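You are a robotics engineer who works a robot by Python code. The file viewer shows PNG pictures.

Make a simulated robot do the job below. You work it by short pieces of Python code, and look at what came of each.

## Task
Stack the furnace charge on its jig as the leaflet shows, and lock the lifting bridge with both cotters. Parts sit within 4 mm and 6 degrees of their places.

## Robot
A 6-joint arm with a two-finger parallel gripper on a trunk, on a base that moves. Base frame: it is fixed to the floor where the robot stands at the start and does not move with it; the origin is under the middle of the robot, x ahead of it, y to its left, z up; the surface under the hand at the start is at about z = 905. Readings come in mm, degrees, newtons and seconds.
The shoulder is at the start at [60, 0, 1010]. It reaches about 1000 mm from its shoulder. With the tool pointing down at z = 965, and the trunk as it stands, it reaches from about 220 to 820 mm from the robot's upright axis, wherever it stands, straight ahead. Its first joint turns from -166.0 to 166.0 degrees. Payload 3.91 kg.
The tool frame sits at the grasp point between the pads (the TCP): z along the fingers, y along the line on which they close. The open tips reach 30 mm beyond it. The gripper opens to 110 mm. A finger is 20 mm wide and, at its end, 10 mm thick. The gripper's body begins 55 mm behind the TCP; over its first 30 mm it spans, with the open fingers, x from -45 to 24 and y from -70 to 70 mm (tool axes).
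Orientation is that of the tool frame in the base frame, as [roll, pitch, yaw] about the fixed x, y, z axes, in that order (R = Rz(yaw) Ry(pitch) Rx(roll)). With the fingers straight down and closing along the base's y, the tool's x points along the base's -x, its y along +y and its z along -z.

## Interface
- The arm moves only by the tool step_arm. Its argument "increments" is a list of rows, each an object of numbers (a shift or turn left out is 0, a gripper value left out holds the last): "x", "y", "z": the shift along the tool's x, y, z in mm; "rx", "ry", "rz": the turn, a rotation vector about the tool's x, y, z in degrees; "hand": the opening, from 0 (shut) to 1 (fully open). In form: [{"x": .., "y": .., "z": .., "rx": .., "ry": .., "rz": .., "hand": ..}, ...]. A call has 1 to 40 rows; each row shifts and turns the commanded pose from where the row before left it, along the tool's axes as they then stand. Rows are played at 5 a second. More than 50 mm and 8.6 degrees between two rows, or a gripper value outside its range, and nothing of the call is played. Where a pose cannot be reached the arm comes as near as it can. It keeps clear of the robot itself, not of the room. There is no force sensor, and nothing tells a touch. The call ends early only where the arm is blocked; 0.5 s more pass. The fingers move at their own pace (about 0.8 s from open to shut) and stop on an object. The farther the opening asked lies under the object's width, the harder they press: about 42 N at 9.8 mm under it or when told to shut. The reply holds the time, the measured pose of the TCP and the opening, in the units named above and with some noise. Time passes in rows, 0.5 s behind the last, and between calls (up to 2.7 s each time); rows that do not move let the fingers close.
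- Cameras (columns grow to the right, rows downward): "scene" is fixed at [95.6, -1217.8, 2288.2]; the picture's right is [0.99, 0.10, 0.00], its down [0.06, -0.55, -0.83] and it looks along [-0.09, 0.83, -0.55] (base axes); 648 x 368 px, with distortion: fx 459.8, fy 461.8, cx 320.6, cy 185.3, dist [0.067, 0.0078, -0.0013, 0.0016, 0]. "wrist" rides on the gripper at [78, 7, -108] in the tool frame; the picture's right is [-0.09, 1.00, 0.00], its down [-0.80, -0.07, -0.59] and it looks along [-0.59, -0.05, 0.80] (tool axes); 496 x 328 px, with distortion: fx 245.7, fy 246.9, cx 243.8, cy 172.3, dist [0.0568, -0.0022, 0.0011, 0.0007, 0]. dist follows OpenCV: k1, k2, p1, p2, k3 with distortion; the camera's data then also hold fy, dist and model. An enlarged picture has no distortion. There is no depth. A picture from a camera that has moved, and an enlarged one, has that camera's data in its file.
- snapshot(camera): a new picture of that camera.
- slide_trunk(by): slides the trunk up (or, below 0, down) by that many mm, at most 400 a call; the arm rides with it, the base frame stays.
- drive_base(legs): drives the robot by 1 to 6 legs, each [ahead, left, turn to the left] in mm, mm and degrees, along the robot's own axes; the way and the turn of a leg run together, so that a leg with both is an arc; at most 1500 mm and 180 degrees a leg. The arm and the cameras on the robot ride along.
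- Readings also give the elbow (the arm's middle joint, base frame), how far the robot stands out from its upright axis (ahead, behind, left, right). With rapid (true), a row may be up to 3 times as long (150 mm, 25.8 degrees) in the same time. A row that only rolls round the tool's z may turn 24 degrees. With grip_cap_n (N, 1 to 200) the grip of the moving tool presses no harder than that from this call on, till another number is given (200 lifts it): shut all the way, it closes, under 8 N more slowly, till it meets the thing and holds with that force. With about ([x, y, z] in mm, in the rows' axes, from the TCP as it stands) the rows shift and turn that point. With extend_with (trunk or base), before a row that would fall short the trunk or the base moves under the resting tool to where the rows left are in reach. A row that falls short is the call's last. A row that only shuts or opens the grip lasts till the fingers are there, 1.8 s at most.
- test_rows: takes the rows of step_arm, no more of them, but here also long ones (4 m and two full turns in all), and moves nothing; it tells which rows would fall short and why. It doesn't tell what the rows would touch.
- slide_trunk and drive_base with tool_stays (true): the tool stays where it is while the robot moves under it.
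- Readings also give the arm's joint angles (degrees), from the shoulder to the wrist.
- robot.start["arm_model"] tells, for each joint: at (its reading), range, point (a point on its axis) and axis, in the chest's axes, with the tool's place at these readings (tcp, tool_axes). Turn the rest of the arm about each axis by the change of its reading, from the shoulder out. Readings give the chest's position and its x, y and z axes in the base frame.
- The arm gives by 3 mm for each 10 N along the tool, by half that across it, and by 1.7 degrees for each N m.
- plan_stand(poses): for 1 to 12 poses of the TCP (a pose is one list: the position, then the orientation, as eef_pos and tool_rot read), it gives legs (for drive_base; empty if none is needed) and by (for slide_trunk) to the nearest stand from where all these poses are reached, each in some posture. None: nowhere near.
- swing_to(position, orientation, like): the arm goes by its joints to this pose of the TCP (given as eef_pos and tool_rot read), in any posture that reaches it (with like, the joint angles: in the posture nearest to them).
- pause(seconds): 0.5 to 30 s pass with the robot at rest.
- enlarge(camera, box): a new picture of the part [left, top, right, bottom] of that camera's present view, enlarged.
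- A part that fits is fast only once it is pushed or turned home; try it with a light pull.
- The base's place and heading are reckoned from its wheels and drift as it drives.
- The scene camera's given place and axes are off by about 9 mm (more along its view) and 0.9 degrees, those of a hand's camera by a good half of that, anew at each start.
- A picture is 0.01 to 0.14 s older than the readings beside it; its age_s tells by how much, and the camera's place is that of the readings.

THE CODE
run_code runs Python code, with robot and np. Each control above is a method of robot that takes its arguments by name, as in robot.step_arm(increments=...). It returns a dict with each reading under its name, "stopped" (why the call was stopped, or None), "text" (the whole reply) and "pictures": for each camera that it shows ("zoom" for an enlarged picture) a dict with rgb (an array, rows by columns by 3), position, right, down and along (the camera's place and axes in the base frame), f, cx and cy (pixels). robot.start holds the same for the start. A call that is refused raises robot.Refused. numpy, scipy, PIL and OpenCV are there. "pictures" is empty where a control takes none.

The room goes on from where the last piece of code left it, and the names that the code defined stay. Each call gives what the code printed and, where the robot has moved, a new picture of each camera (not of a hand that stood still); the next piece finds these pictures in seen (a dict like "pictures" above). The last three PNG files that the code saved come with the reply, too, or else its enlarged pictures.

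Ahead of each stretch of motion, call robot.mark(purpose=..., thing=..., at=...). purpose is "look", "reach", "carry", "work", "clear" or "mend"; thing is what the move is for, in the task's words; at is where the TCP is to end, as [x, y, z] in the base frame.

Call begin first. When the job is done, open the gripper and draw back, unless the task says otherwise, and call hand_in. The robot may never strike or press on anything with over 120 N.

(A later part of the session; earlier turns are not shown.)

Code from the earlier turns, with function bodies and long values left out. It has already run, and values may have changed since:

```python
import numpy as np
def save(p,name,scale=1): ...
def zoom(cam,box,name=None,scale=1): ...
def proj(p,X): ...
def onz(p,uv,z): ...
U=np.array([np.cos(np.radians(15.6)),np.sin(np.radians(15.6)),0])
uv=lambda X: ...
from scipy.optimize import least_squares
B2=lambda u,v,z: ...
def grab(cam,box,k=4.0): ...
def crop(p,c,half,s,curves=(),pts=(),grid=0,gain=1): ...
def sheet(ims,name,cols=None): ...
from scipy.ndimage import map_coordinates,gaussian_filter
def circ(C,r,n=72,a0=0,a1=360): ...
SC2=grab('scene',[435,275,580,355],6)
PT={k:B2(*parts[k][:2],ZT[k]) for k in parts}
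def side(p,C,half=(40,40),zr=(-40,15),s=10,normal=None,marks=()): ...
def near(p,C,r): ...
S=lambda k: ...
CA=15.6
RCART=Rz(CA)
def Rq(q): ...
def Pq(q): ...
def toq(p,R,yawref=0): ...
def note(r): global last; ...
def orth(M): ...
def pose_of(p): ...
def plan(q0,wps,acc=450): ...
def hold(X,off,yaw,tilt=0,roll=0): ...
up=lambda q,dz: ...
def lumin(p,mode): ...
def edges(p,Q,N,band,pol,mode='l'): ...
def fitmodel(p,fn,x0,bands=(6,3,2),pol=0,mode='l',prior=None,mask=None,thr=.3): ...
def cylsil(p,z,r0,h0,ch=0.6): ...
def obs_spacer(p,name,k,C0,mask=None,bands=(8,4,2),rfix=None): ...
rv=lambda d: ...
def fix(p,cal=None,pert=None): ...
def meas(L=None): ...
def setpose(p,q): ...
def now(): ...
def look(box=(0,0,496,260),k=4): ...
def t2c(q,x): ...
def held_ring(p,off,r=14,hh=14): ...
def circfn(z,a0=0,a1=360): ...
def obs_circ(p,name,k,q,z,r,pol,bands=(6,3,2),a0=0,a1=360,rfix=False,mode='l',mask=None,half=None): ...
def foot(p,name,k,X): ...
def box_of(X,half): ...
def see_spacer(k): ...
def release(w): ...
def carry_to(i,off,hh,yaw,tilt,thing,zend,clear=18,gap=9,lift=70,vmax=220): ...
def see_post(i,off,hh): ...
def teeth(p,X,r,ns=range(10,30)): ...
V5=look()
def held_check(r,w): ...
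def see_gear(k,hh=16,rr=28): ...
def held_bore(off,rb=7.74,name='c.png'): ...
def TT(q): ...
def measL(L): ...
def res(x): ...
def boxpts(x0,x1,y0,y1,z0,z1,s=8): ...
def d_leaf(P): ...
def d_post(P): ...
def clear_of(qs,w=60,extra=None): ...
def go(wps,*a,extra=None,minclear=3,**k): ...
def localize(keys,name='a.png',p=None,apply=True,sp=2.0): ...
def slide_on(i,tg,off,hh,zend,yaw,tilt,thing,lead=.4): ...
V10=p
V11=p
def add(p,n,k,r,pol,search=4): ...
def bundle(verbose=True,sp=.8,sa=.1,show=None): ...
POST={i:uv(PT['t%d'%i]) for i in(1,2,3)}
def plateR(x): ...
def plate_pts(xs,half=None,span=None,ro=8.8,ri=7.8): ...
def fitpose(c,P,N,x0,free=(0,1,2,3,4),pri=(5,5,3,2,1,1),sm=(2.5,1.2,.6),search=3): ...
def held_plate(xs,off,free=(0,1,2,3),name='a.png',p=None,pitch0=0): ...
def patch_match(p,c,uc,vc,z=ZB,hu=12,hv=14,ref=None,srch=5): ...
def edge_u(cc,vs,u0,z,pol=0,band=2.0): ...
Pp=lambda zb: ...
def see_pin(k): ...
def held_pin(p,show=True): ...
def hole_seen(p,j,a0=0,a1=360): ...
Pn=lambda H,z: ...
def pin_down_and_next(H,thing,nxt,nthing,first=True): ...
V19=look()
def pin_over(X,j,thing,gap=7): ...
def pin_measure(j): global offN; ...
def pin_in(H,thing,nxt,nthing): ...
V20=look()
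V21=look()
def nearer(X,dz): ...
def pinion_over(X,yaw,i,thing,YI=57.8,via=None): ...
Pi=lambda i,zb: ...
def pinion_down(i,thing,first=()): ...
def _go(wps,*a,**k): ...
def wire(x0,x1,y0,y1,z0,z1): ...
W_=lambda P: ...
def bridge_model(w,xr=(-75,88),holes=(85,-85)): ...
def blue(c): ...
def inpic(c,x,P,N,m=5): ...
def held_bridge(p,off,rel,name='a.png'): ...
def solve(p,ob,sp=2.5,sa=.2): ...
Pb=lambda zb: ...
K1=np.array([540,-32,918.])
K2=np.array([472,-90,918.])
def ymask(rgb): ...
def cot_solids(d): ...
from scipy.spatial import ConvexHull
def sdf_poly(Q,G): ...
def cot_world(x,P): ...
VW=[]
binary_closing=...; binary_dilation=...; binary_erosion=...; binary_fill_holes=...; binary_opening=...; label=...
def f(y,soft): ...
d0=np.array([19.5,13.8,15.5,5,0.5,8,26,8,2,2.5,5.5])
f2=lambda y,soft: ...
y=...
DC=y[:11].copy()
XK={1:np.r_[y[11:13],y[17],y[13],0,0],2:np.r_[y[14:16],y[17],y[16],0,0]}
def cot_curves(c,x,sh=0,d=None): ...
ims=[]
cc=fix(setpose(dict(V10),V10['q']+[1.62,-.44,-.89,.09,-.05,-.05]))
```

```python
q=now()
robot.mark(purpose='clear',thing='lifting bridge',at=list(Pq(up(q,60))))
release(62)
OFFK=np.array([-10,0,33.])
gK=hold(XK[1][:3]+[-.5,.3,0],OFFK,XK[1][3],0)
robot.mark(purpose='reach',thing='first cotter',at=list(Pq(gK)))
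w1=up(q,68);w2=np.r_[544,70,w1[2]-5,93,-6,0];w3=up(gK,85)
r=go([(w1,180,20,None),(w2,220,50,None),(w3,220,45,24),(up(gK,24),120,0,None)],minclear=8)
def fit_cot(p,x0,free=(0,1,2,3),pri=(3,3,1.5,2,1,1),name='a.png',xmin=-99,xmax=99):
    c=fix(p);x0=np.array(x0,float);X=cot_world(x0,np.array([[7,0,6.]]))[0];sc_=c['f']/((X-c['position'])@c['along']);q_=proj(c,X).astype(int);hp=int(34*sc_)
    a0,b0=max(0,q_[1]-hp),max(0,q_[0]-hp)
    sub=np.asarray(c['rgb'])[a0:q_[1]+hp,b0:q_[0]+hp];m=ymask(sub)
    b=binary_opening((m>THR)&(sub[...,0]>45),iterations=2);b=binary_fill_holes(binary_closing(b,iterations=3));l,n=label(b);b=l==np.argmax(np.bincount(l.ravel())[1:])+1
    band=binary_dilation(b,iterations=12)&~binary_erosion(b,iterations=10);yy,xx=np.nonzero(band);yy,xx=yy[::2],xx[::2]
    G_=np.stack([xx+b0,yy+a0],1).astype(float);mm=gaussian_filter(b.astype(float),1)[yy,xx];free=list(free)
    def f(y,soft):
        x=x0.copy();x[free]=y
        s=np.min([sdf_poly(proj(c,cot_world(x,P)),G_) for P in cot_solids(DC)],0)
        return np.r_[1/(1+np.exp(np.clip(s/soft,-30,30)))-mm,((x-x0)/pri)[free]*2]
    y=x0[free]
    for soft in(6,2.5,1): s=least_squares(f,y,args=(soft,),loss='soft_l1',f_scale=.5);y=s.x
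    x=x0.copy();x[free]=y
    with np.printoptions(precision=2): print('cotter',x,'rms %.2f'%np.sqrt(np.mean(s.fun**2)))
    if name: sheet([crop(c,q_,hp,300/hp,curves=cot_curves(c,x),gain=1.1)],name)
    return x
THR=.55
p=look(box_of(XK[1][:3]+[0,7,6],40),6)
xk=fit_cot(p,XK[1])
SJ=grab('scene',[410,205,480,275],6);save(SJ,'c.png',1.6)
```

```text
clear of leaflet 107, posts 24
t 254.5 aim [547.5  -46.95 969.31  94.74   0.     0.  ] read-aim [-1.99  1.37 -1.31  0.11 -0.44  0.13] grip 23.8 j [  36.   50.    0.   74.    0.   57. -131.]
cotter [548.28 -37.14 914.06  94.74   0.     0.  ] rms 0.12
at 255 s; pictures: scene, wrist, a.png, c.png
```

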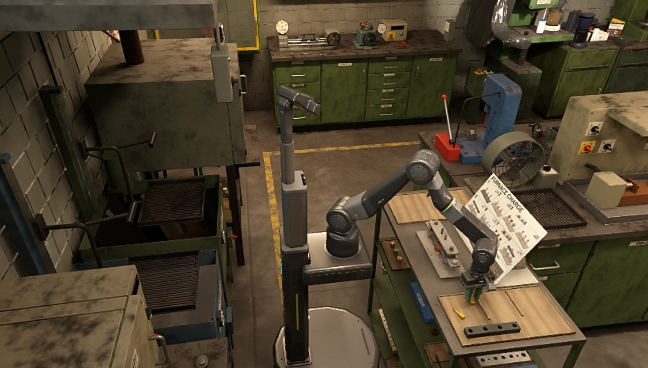

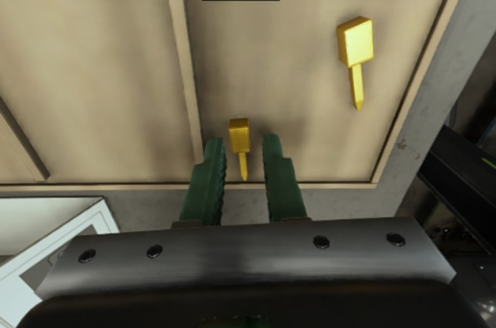

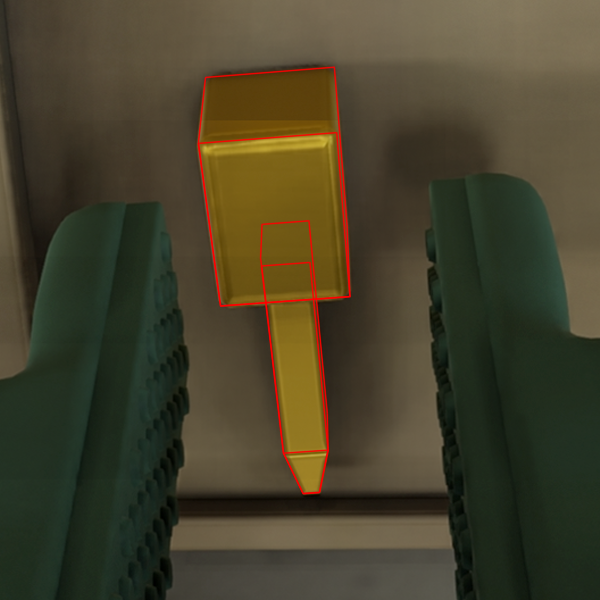

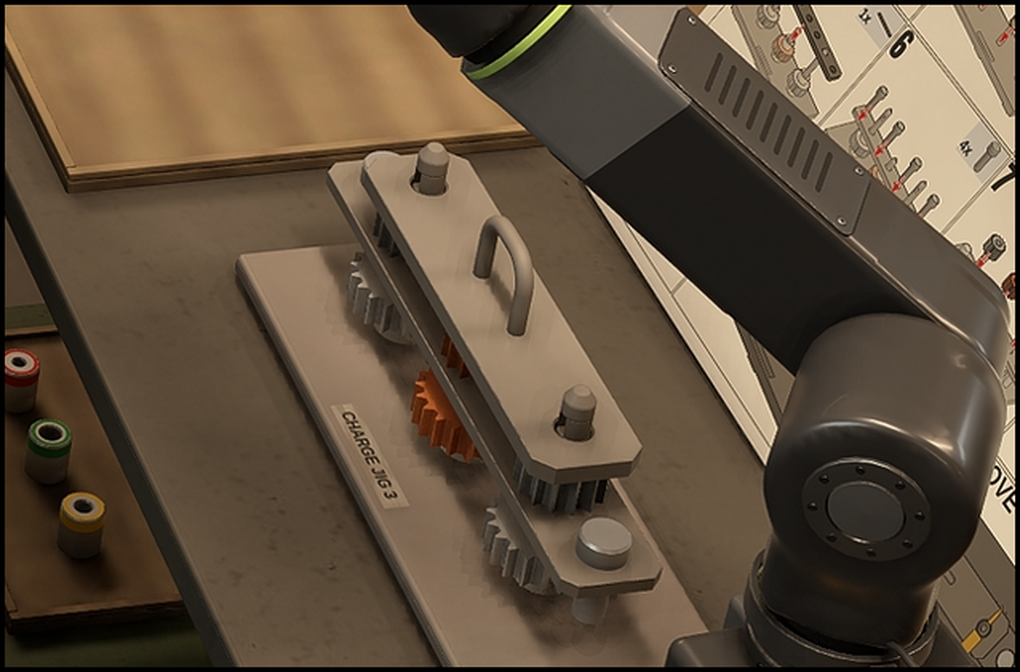

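```python
ZBR=1004.0;YK=.27
def cot_in_hand(p,off,free=(0,1,2,3),name='a.png'):
    q=p['q'];x=fit_cot(p,np.r_[t2c(q,off),q[3:]],free=free,name=name,pri=(2,2,1.5,1.5,1,1))
    o=(RCART.T@Rq(q)).T@(x[:3]-q[:3])
    with np.printoptions(precision=2): print('held at',o,'angles to the hand',x[3:]-q[3:])
    return o,x[3]-q[3]
def cot_over(X,yaw,i,thing):
    gK=hold(X,OFFK,yaw,0)
    r=go([(gK,60,0,None)],post=[{'hand':0}])
    assert 11<r['grip_width']<15
    p=look((195,105,295,215),6);o,dy=cot_in_hand(p,OFFK)
    assert np.linalg.norm(o-OFFK)<4
    q=now();hov=hold([POST[i][0]-7-34-9,POST[i][1]-.2,ZBR+5],o,YK-dy,0)
    robot.mark(purpose='carry',thing=thing,at=list(Pq(hold([POST[i][0]-7.3,POST[i][1],ZBR],o,YK-dy,0))))
    w=[(up(q,80),200,50,None),(np.r_[hov[0]-22,(q[1]+hov[1])/2+(0 if i==1 else -20),hov[2]+14,yaw*.45,0,0],220,70,None),(hov+[-14,-8,10,2,0,0],220,14,None),(hov,80,0,None)]
    CP=np.vstack([boxpts(-44,10,-7,7,17,33,4)]);qs=plan(q,w)[1];qq=np.concatenate([np.linspace(a,b,5) for a,b in zip(qs,qs[1:])])
    Wp=[q_[:3]+np.vstack([CP,boxpts(-10,10,-22,22,-30,30,6)])@(RCART.T@Rq(q_)).T for q_ in qq]
    def dbox(P,lo,hi): return np.linalg.norm(np.maximum(np.maximum(np.array(lo)-P,P-np.array(hi)),0),axis=1).min()
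    print('to stack %.1f, plate and pins %.1f, handle %.1f, posts %.1f'%(min(dbox(P,(513,140,906),(565,346,1004)) for P in Wp),min(dbox(P,(510,96,906),(568,390,984)) for P in Wp),min(dbox(P,(534,218,1004),(545,268,1046)) for P in Wp),min(d_post(P) for P in Wp)))
    assert min(dbox(P,(510,96,906),(568,390,984)) for P in Wp)>10 and min(dbox(P,(513,140,906),(565,346,1004)) for P in Wp)>3.5 and min(d_post(P) for P in Wp)>6
    r=go(w)
    return o,dy
offK,dyK=cot_over(np.array([548.0,-36.7,913.2]),94.75,1,'first cotter')
G=look((180,105,310,225),6);save(G,'b.png',1.1)
zoom('scene',[415,210,455,240],'c.png',1.5)
```

```text
clear of leaflet 111, posts 151
t 255.9 aim [548.83 -46.67 946.2   94.75   0.     0.  ] read-aim [-1.72  1.78  0.13  0.06  0.01 -0.09] grip 12.6 j [  36.   52.    0.   74.    0.   54. -130.]
cotter [547.71 -37.94 913.32  94.67   0.    -0.03] rms 0.23
held at [-8.21 -0.07 32.91] angles to the hand [-0.1  0.   0. ]
to stack 4.9, plate and pins 24.7, handle 25.8, posts 7.2
clear of leaflet 115, posts 42
t 259.7 aim [ 480.48  327.82 1041.91    0.37    0.      0.  ] read-aim [-0.04  0.8   0.35 -0.16 -0.16  0.17] grip 12.6 j [ -9.  21.   0. 109.   0.  50.   8.]
at 260 s; pictures: scene, wrist, a.png, b.png, c.png
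```

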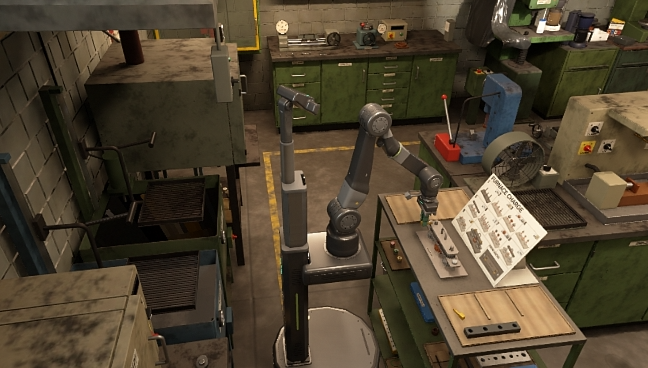

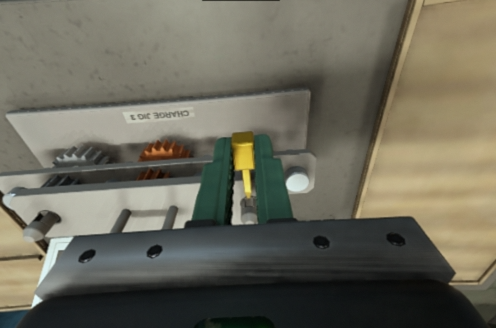

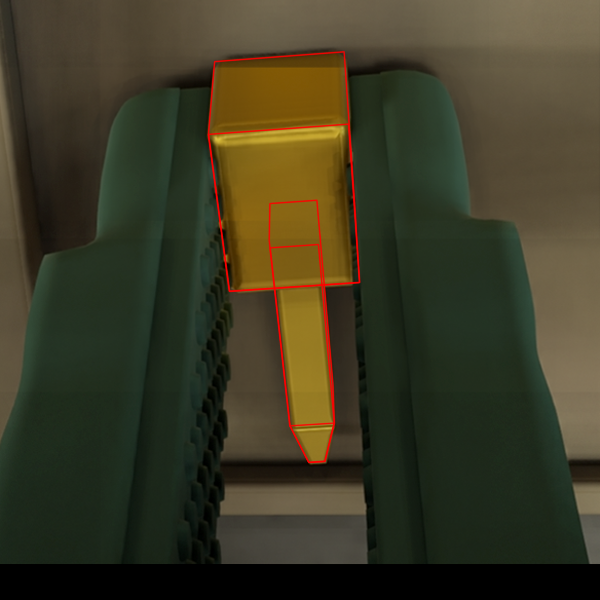

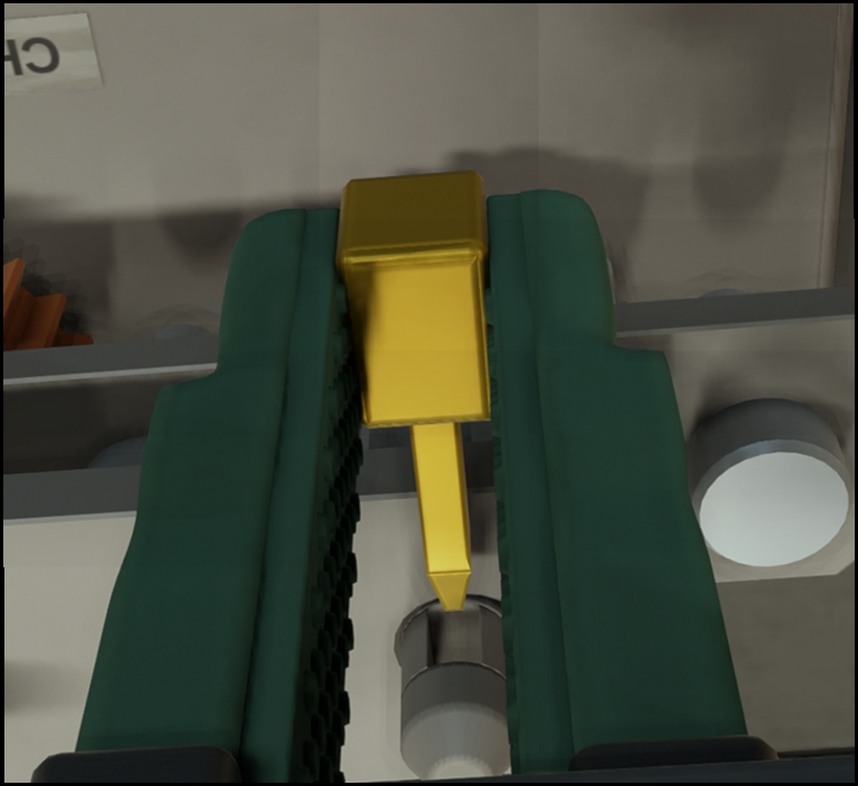

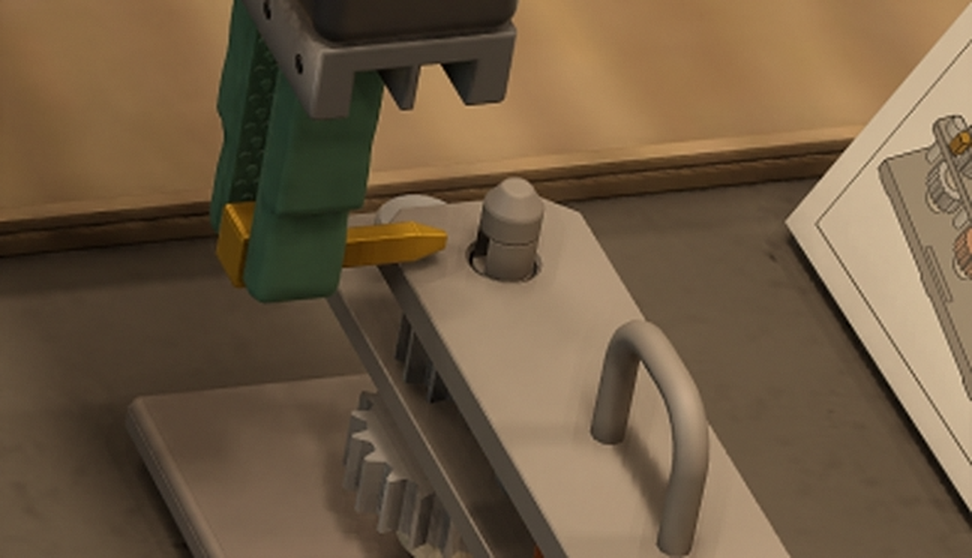

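```python
def slot_curves(c,C):
    cv=[proj(c,circ(B2(C[0],C[1],1013.3),7,40,CA+90,CA+270)),proj(c,circ(B2(C[0],C[1],1019.8),7,40,CA+90,CA+270)),proj(c,circ(B2(C[0],C[1],1026),3.7))]
    for s in(-1,1): cv.append(proj(c,[B2(C[0]-6.2,C[1]+s*3.25,1003),B2(C[0]-6.2,C[1]+s*3.25,1013.3)]))
    return cv
def see_slot(G,i,guess=(0,0)):
    """post axis in the hand camera's estimate, from the dark seam over the slot"""
    c=fix(G);g=gaussian_filter(np.log(np.asarray(c['rgb'],float).mean(2)+20),.8)
    a=np.radians(CA+np.r_[np.arange(105,150,2),np.arange(210,245,2)]);D=np.stack([np.cos(a),np.sin(a),0*a],1)
    I=lambda X:(lambda q:map_coordinates(g,[q[:,1],q[:,0]],order=1,mode='nearest'))(proj(c,X))
    def sc(d):
        X=B2(POST[i][0]+d[0],POST[i][1]+d[1],1013.3)+7*D
        return np.mean(I(X)-.5*(I(X+[0,0,.45])+I(X-[0,0,.45])))
    gr=np.arange(-3,3.01,.1);d=min(((x+guess[0],y+guess[1]) for x in gr for y in gr),key=sc)
    return POST[i][:2]+d,sc(d)
def cot_check(i,G,o,name='a.png'):
    c=fix(G);q=G['q'];x=np.r_[t2c(q,o),q[3]+dyK,q[4],q[5]]
    C,s=see_slot(G,i);tip=x[:3]+plateR(x)@[34,0,0]
    with np.printoptions(precision=2): print('post seen at',C,'(%.2f)'%s,'tip',tip,'tip - post',tip[:2]-C,'yaw %.2f'%x[3])
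    im1=crop(c,proj(c,B2(C[0]-12,C[1],1010)),130,2.7,curves=slot_curves(c,C)+cot_curves(c,x)[:3],gain=1.3)
    SJ=grab('scene',[425,213,455,236] if i==1 else [435,235,470,262],6);cs=fix(SJ)
    xs=x.copy();xs[:2]+=POST[i][:2]-C
    im2=crop(cs,proj(cs,B2(POST[i][0]-18,POST[i][1],1010)),44,8,curves=slot_curves(cs,POST[i])+cot_curves(cs,xs)[4:],gain=1.3)
    sheet([im1,im2],name)
    return x,C,SJ,xs
o,dy=cot_in_hand(G,offK,name=None)
x,C,SJ,xs=cot_check(1,G,offK)
```

```text
cotter [ 490.36  328.24 1006.64    0.07   -0.1     0.1 ] rms 0.30
held at [-9.84 -0.17 35.5 ] angles to the hand [-0.2  0.   0. ]
post seen at [539.89 327.9 ] (-0.15) tip [ 522.72  328.42 1009.28] tip - post [-17.17   0.53] yaw 0.17
at 260 s; pictures: a.png
```

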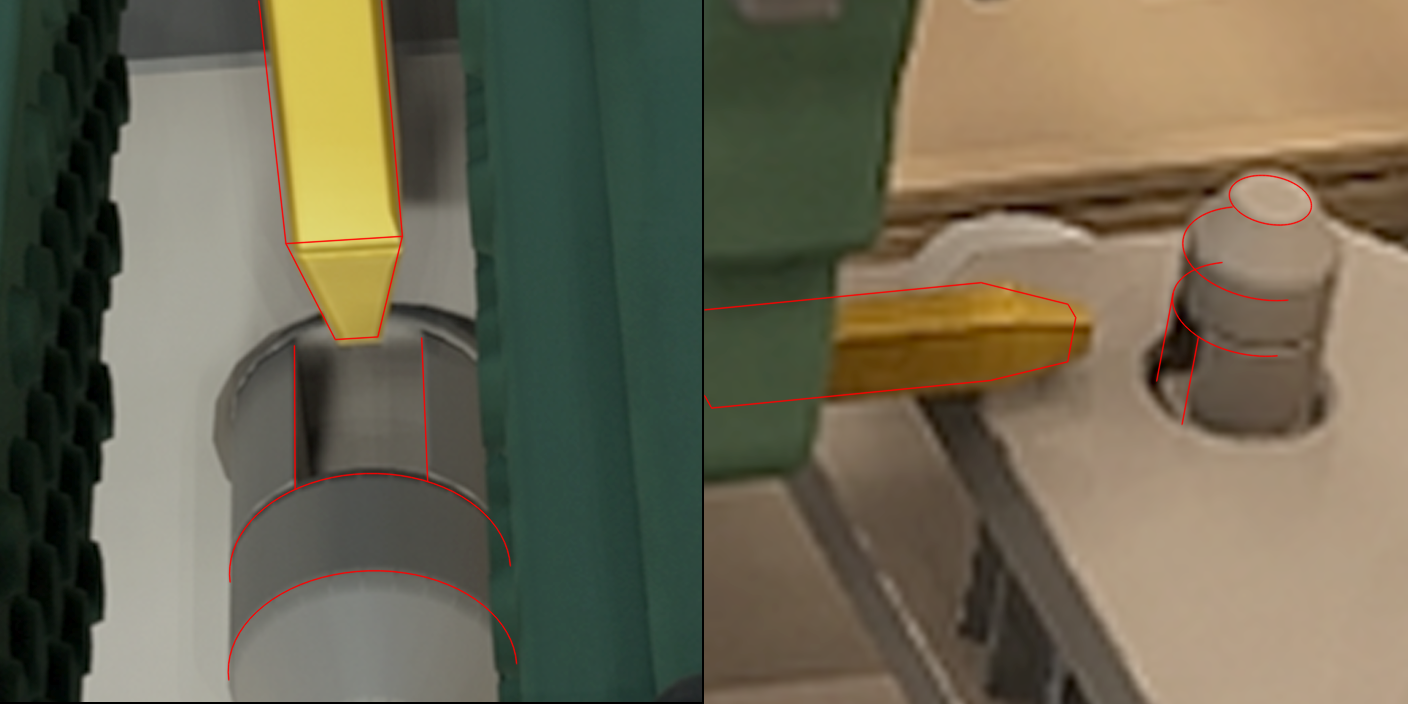

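```python
offK=np.array([-9.2,-.12,34.1])
q=now();a=q+[4,-.3,-3.3,0,0,0];b=q+[7.5,-.45,-3.5,0,0,0]
a[3:]=b[3:]=[YK+.15,0,0]
r=go([(a,20,2,None),(b,15,0,None)],minclear=1)
G=look((180,105,310,225),6)
x,C,SJ,xs=cot_check(1,G,offK)
```

```text
clear of leaflet 206, posts 34
t 260.9 aim [ 487.96  327.84 1038.63    0.42    0.      0.  ] read-aim [ 0.7   0.56 -0.73 -0.16 -0.14  0.14] grip 12.6 j [ -8.  22.   0. 108.   0.  50.   8.]
post seen at [540.59 327.4 ] (-0.15) tip [ 531.39  328.14 1004.34] tip - post [-9.2   0.74] yaw 0.28
at 261 s; pictures: scene, wrist, a.png
```

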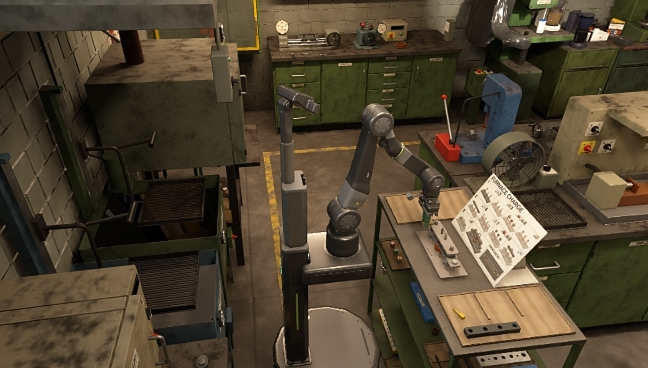

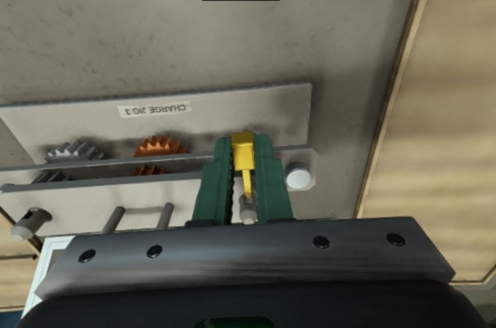

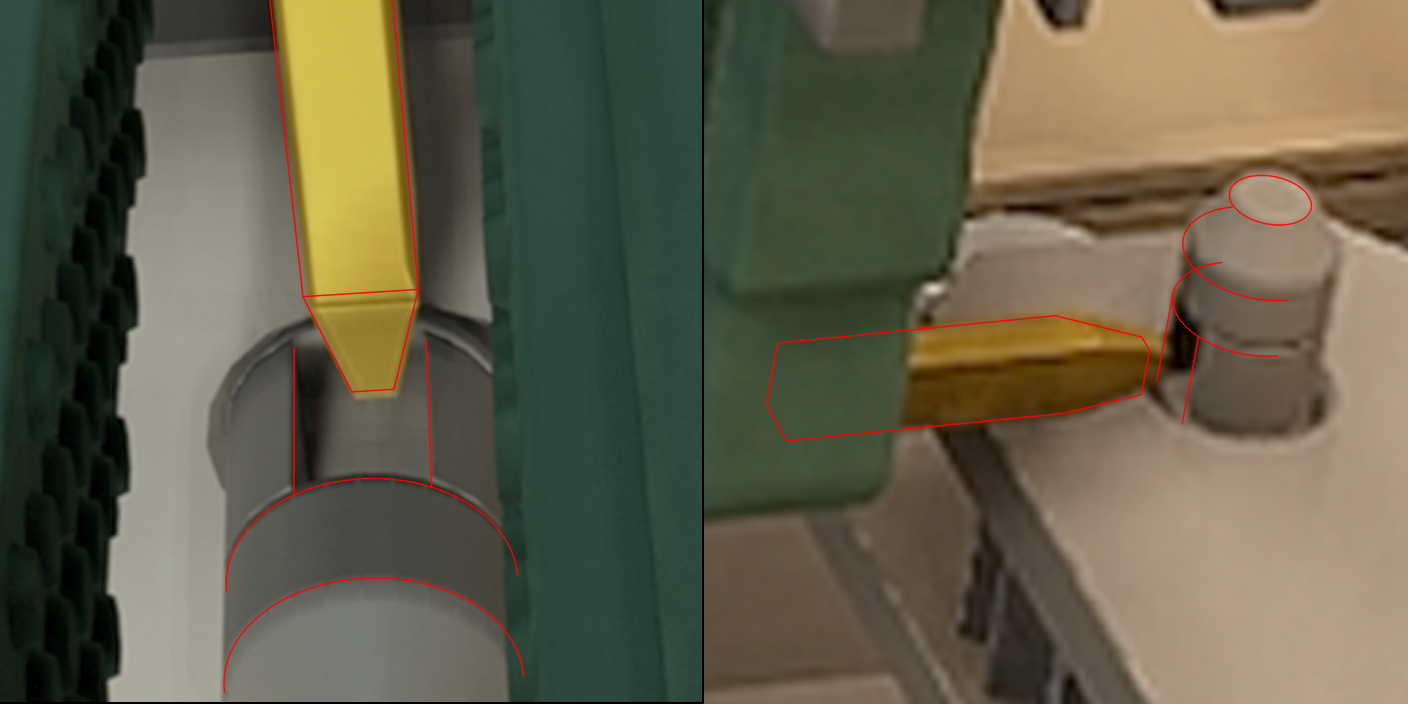

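```python
q=now();a=q+[2,-.6,.6,0,0,0];b=q+[19,-.6,.7,0,0,0]
a[3:]=b[3:]=[YK+.15,0,0]
robot.mark(purpose='work',thing='first cotter',at=list(Pq(q+[33.5,-.6,.3,0,0,0])))
r=go([(a,12,1,None),(b,22,0,None)],minclear=-1)
G=look((180,105,310,225),6)
x,C,SJ,xs=cot_check(1,G,offK)
save(G,'b.png',.7)
```

```text
clear of leaflet 190, posts 15
t 262.5 aim [ 507.17  327.41 1039.11    0.42    0.      0.  ] read-aim [ 0.34  0.14 -1.94 -0.21 -0.15  0.15] grip 13.0 j [ -8.  24.   0. 105.   0.  50.   8.]
post seen at [540.29 327.6 ] (-0.10) tip [ 550.5   327.57 1004.46] tip - post [10.2  -0.03] yaw 0.26
at 263 s; pictures: scene, wrist, a.png, b.png
```

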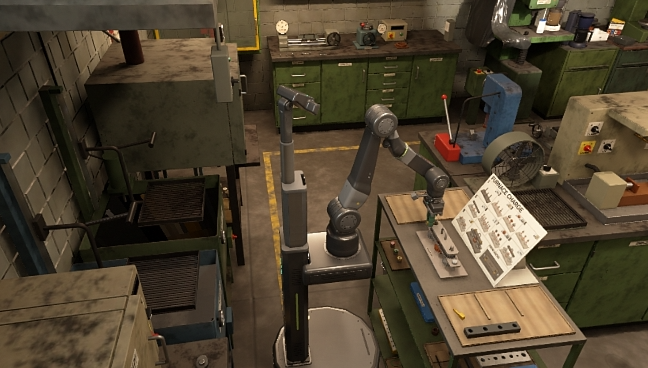

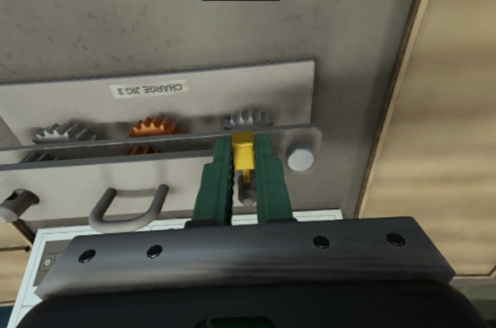

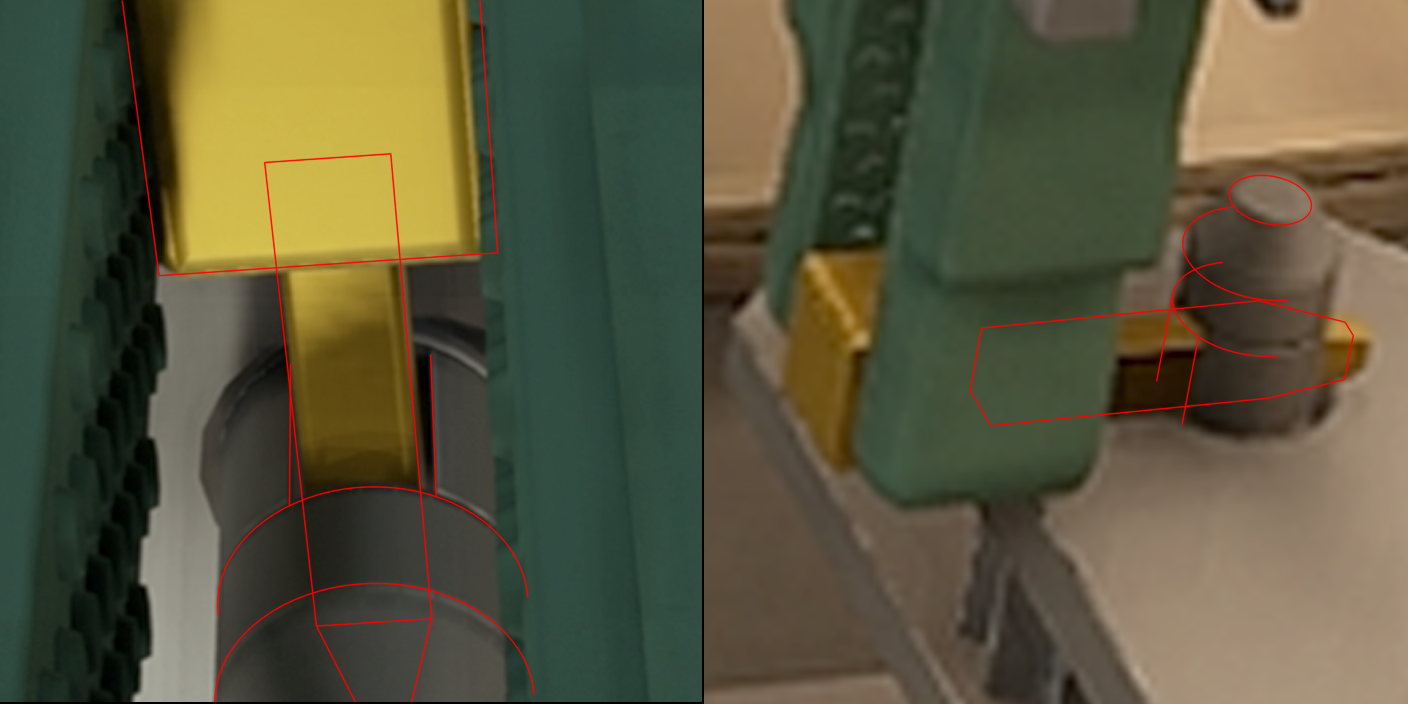

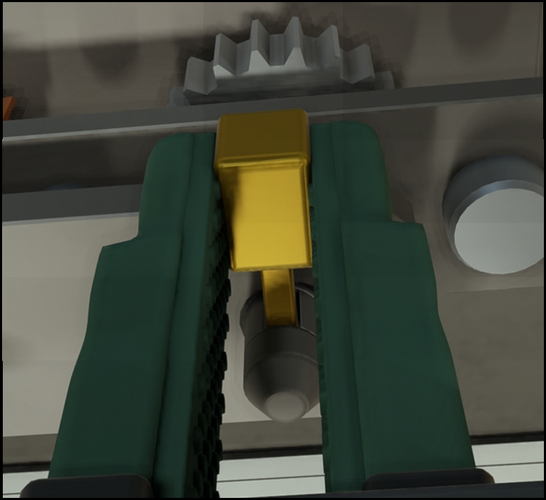

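```python
q=now();b=q+[14.5,.25,.2,0,0,0];b[3:]=[YK+.15,0,0]
r=go([(b,18,0,None)],minclear=-1)
G=look((180,105,310,225),6)
x,C,SJ,xs=cot_check(1,G,offK)
save(G,'b.png',.8)
```

```text
clear of leaflet 177, posts 2
t 264.5 aim [ 521.77  327.7  1038.72    0.42    0.      0.  ] read-aim [ 0.2  -0.24 -0.65 -0.06  0.03 -0.17] grip 13.0 j [ -8.  26.   0. 102.  -0.  52.   8.]
post seen at [541.69 328.8 ] (-0.04) tip [ 565.03  327.73 1004.42] tip - post [23.33 -1.07] yaw 0.31
at 264 s; pictures: scene, wrist, a.png, b.png
```

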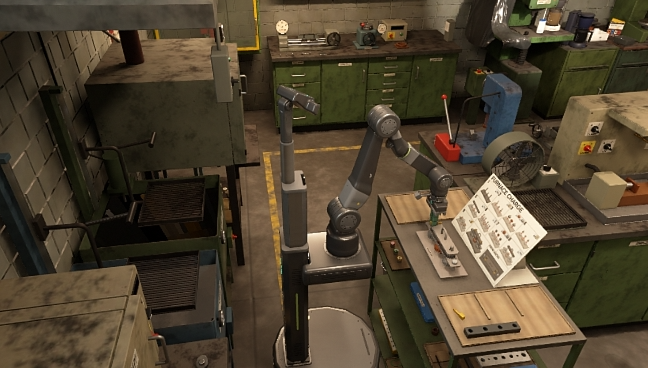

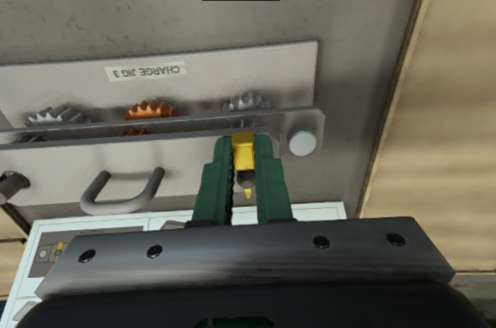

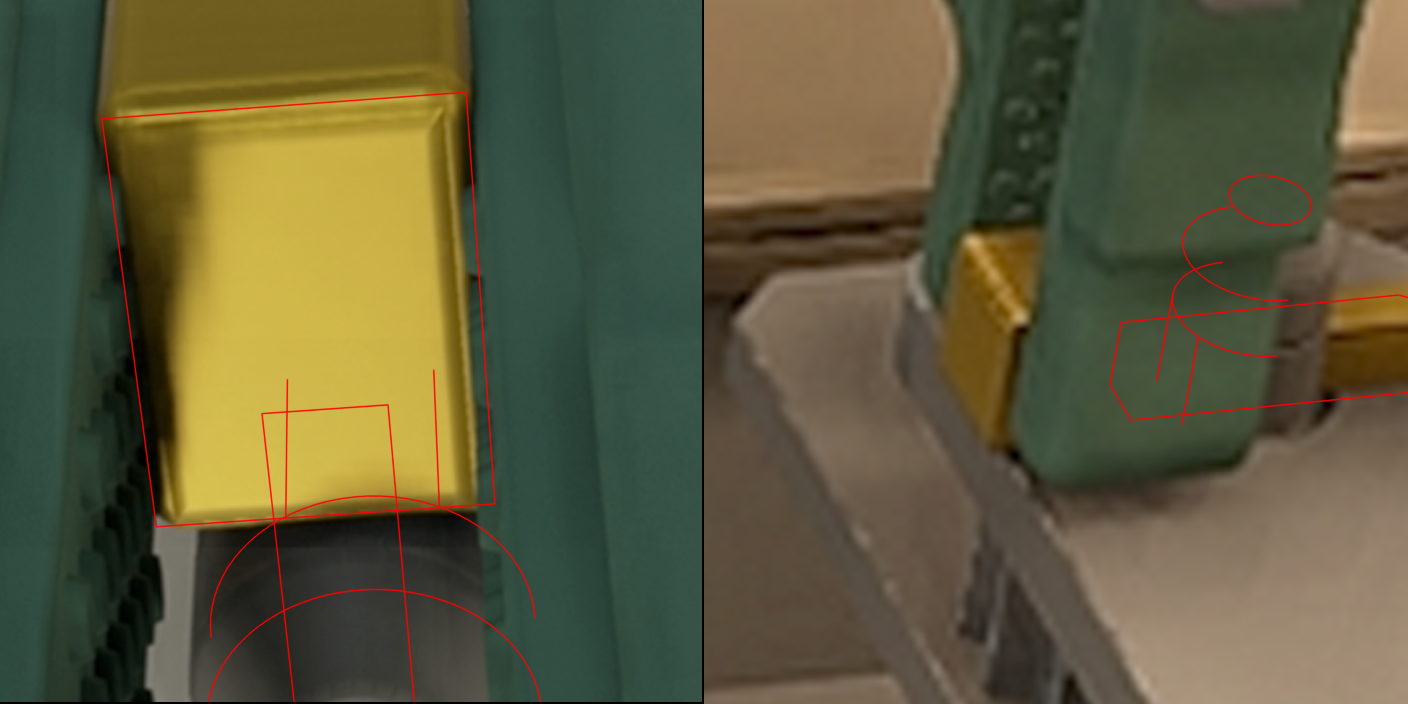

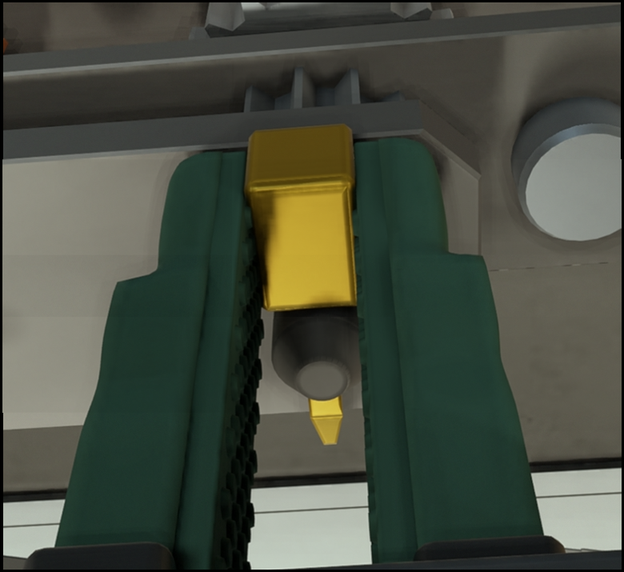

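```python
c=fix(G)
for z in (1026,1027): obs_circ(G,None,'t1',np.array([322,380])/.8,z,3.75,-1)
print('head front',t2c(now(),offK),'head rear',t2c(now(),offK+[19.5,0,0]))
for z in(1004,1005): print('bridge edge',uv(onz(c,np.array([100,155])/.8,z)),uv(onz(c,np.array([400,132])/.8,z)))
SJ=grab('scene',[420,213,465,240],6);cs=fix(SJ)
xs=np.r_[POST[1][0]-7.3,POST[1][1],1004,YK,0,0]
sheet([crop(cs,proj(cs,B2(POST[1][0],POST[1][1],1010)),(60,36),9,curves=cot_curves(cs,xs)[3:]+[proj(cs,circ(PT['t1'],3.7))],gain=1.3)],'a.png')
```

```text
None t1 [ 538.52  328.76 1026.  ] r 3.41 e 0.64 fr 0.53
None t1 [ 537.63  328.8  1027.  ] r 3.40 e 0.82 fr 0.52
head front [ 531.   327.5 1004.4] head rear [ 511.5  327.4 1004.4]
bridge edge [ 514.   299.4 1004. ] [ 513.6  341.1 1004. ]
bridge edge [ 513.4  299.6 1005. ] [ 513.1  341.1 1005. ]
at 264 s; pictures: a.png
```

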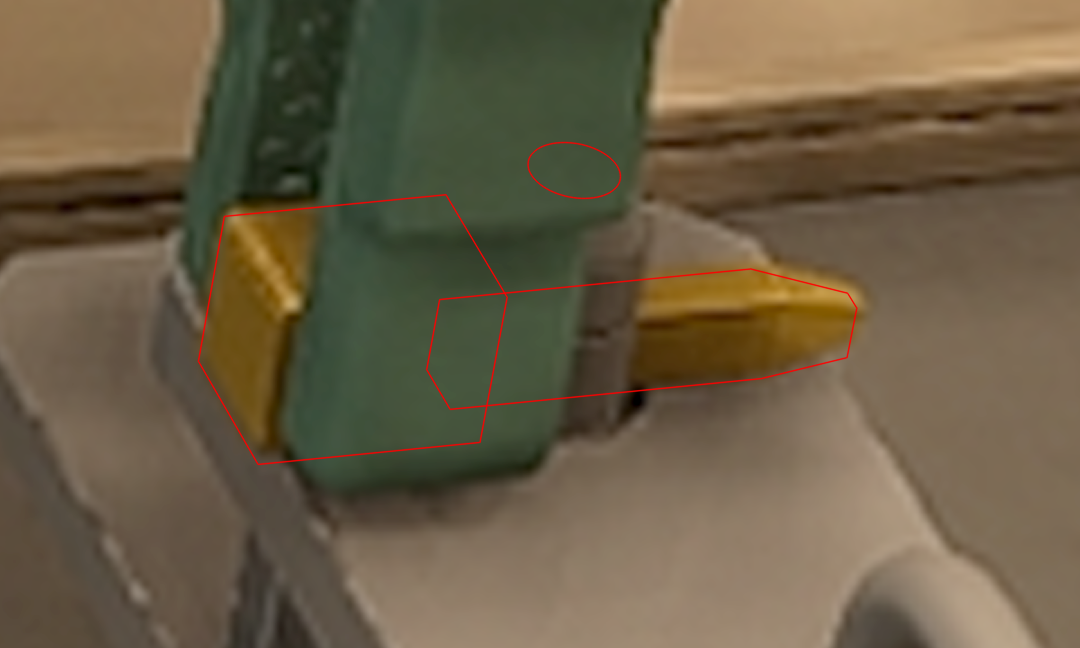

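```python
q=now()
robot.mark(purpose='clear',thing='first cotter',at=list(Pq(up(q,50))))
release(25)
gK=hold(XK[2][:3]+[.3,.3,.5],OFFK,XK[2][3],0)
robot.mark(purpose='reach',thing='second cotter',at=list(Pq(gK)))
w1=up(q,52);w2=np.r_[490,150,w1[2]+2,50,0,0];w3=up(gK,85);w3[3]-=2
r=go([(w1,150,18,None),(w2,220,70,None),(w3,220,45,None),(up(gK,24),120,0,None)],minclear=1)
p=look(box_of(XK[2][:3]+[-2,7,6],40),6)
xk=fit_cot(p,XK[2])
SJ=grab('scene',[410,205,480,275],6);save(SJ,'c.png',1.6)
```

```text
clear of leaflet 177, posts 7
t 270.4 aim [ 482.85 -104.64  969.81  110.74    0.      0.  ] read-aim [ 1.44 -2.77 -0.52  0.05  0.04  0.03] grip 24.8 j [  44.   50.    0.   74.    0.   57. -155.]
cotter [479.15 -94.55 913.1  110.7    0.     0.  ] rms 0.11
at 270 s; pictures: scene, wrist, a.png, c.png
```

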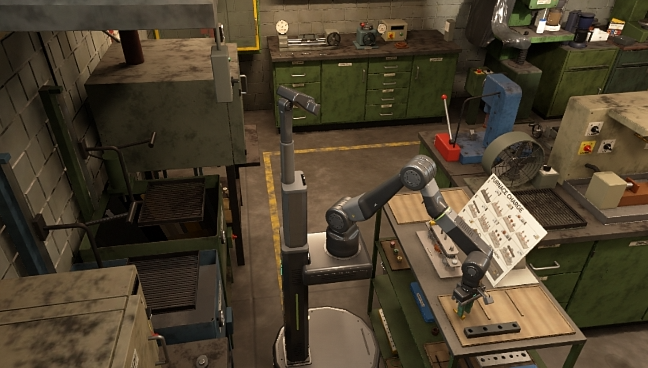

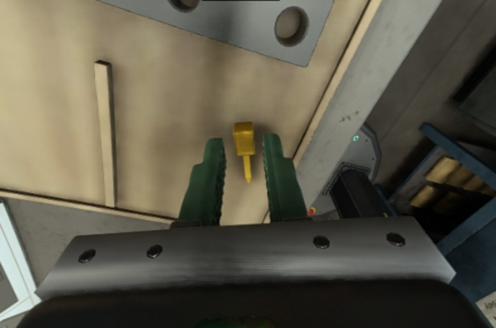

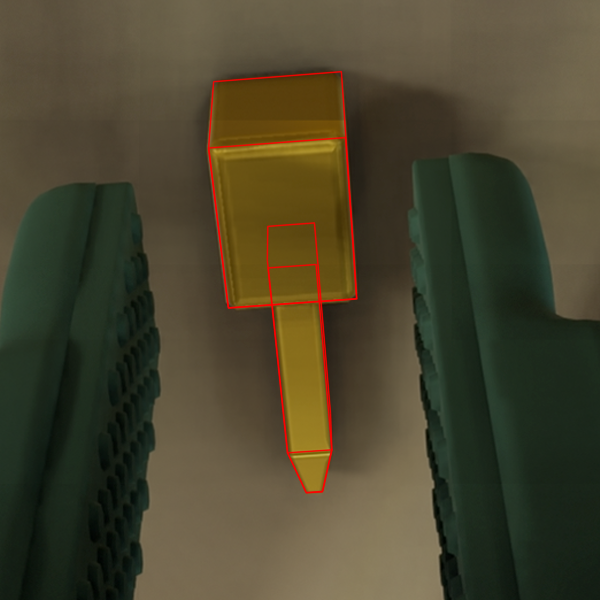

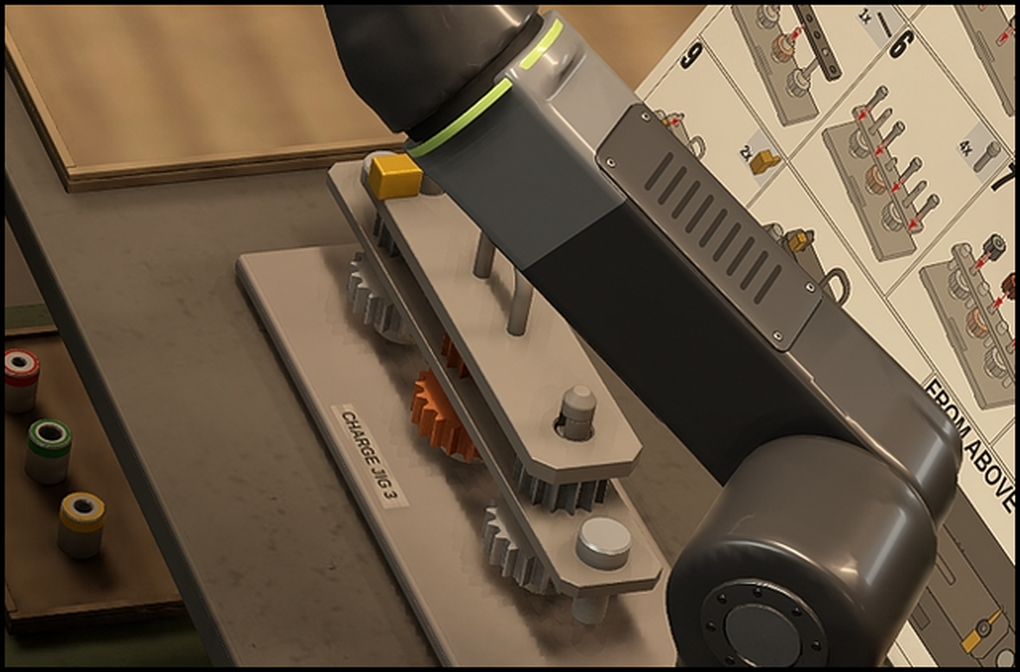

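```python
offK,dyK=cot_over(np.array([479.1,-94.9,912.4]),110.7,3,'second cotter')
offK=offK+[-1.0,-.05,1.2]
G=look((180,105,310,225),6)
x,C,SJ,xs=cot_check(3,G,offK,'b.png')
```

```text
clear of leaflet 189, posts 202
t 272.0 aim [ 482.63 -104.25  945.4   110.7     0.      0.  ] read-aim [ 0.85  0.09 -0.28  0.12 -0.1   0.03] grip 13.2 j [  44.   52.    0.   75.    0.   54. -155.]
cotter [479.51 -95.44 912.86 110.69  -0.03   0.01] rms 0.25
held at [-9.4   0.05 32.46] angles to the hand [-0.05  0.    0.  ]
to stack 4.5, plate and pins 24.5, handle 54.2, posts 8.4
clear of leaflet 194, posts 43
t 276.7 aim [ 480.11  157.49 1041.46    0.32    0.      0.  ] read-aim [ 0.28  2.88 -0.78  0.    0.23 -0.09] grip 12.8 j [ 17.  26.   0. 102.  -0.  52. -17.]
post seen at [541.91 157.18] (-0.17) tip [ 524.6   159.4  1007.23] tip - post [-17.31   2.21] yaw 0.27
at 277 s; pictures: scene, wrist, a.png, b.png
```

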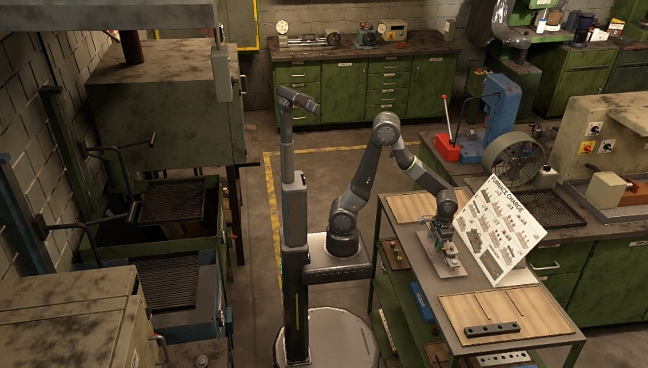

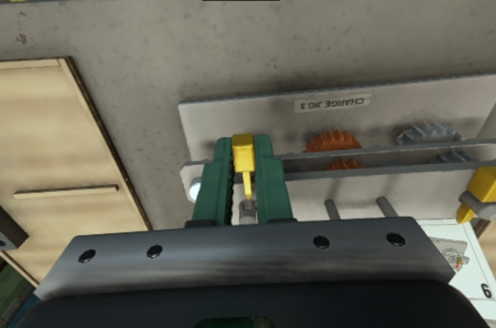

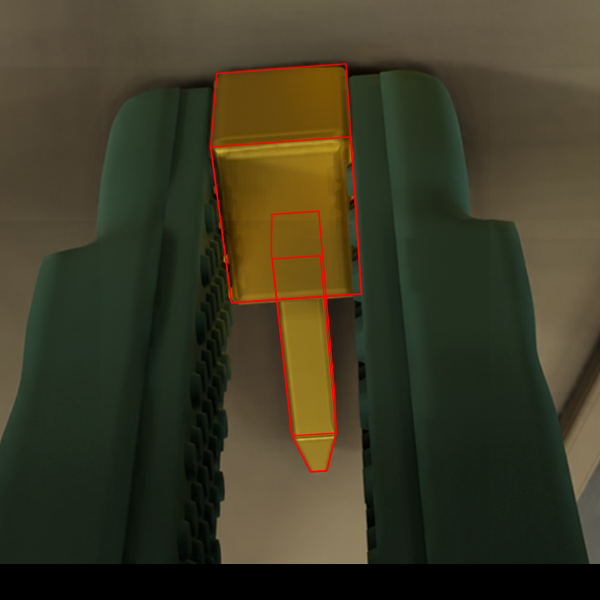

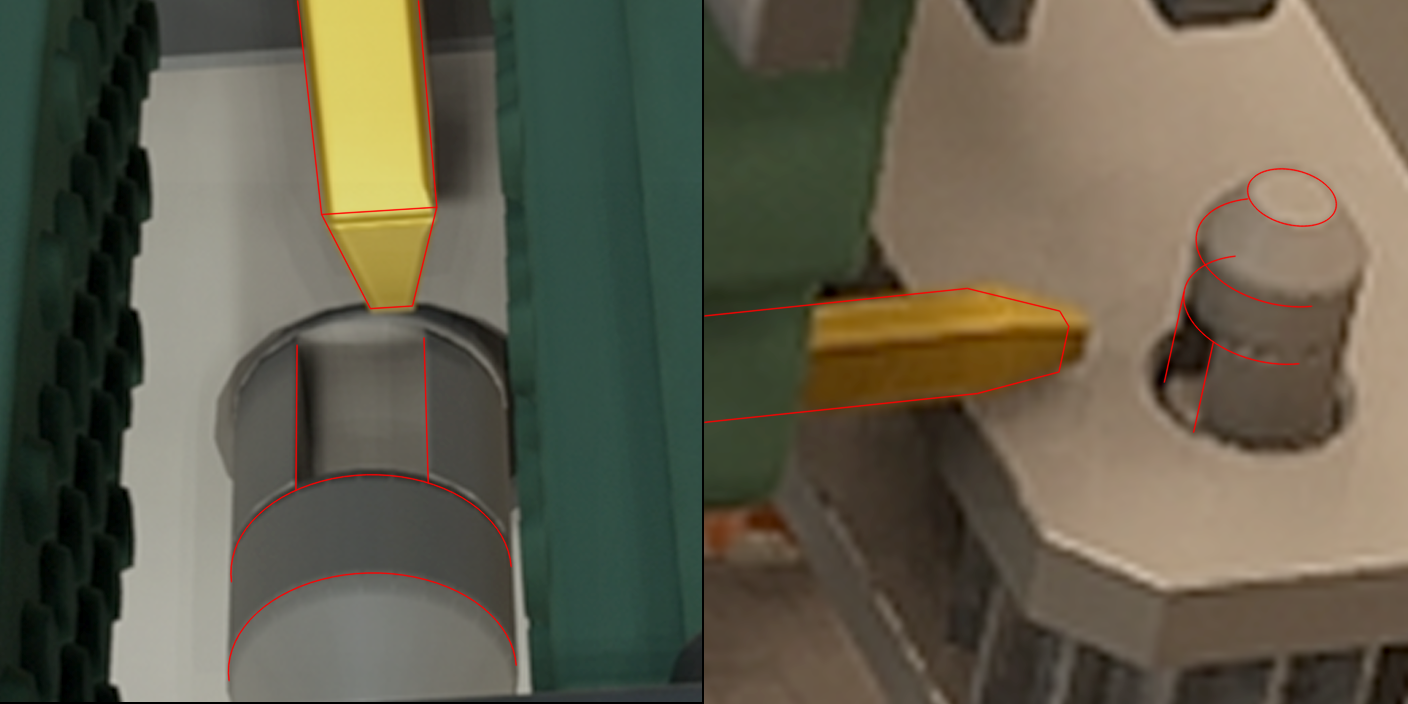

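```python
q=now();a=q+[4,-1.8,-2.2,0,0,0];b=q+[7.2,-1.9,-2.4,0,0,0]
a[3:]=b[3:]=[YK+.05,0,0]
r=go([(a,20,2,None),(b,15,0,None)],minclear=1)
G=look((180,105,310,225),6)
x,C,SJ,xs=cot_check(3,G,offK)
```

```text
clear of leaflet 207, posts 35
t 277.8 aim [ 487.48  157.31 1038.59    0.32    0.      0.  ] read-aim [ 0.41  0.33  0.18 -0.   -0.3  -0.22] grip 12.8 j [ 17.  26.   0. 102.  -0.  52. -17.]
post seen at [541.01 158.38] (-0.11) tip [ 532.05  157.59 1005.06] tip - post [-8.95 -0.79] yaw 0.27
at 278 s; pictures: scene, wrist, a.png
```

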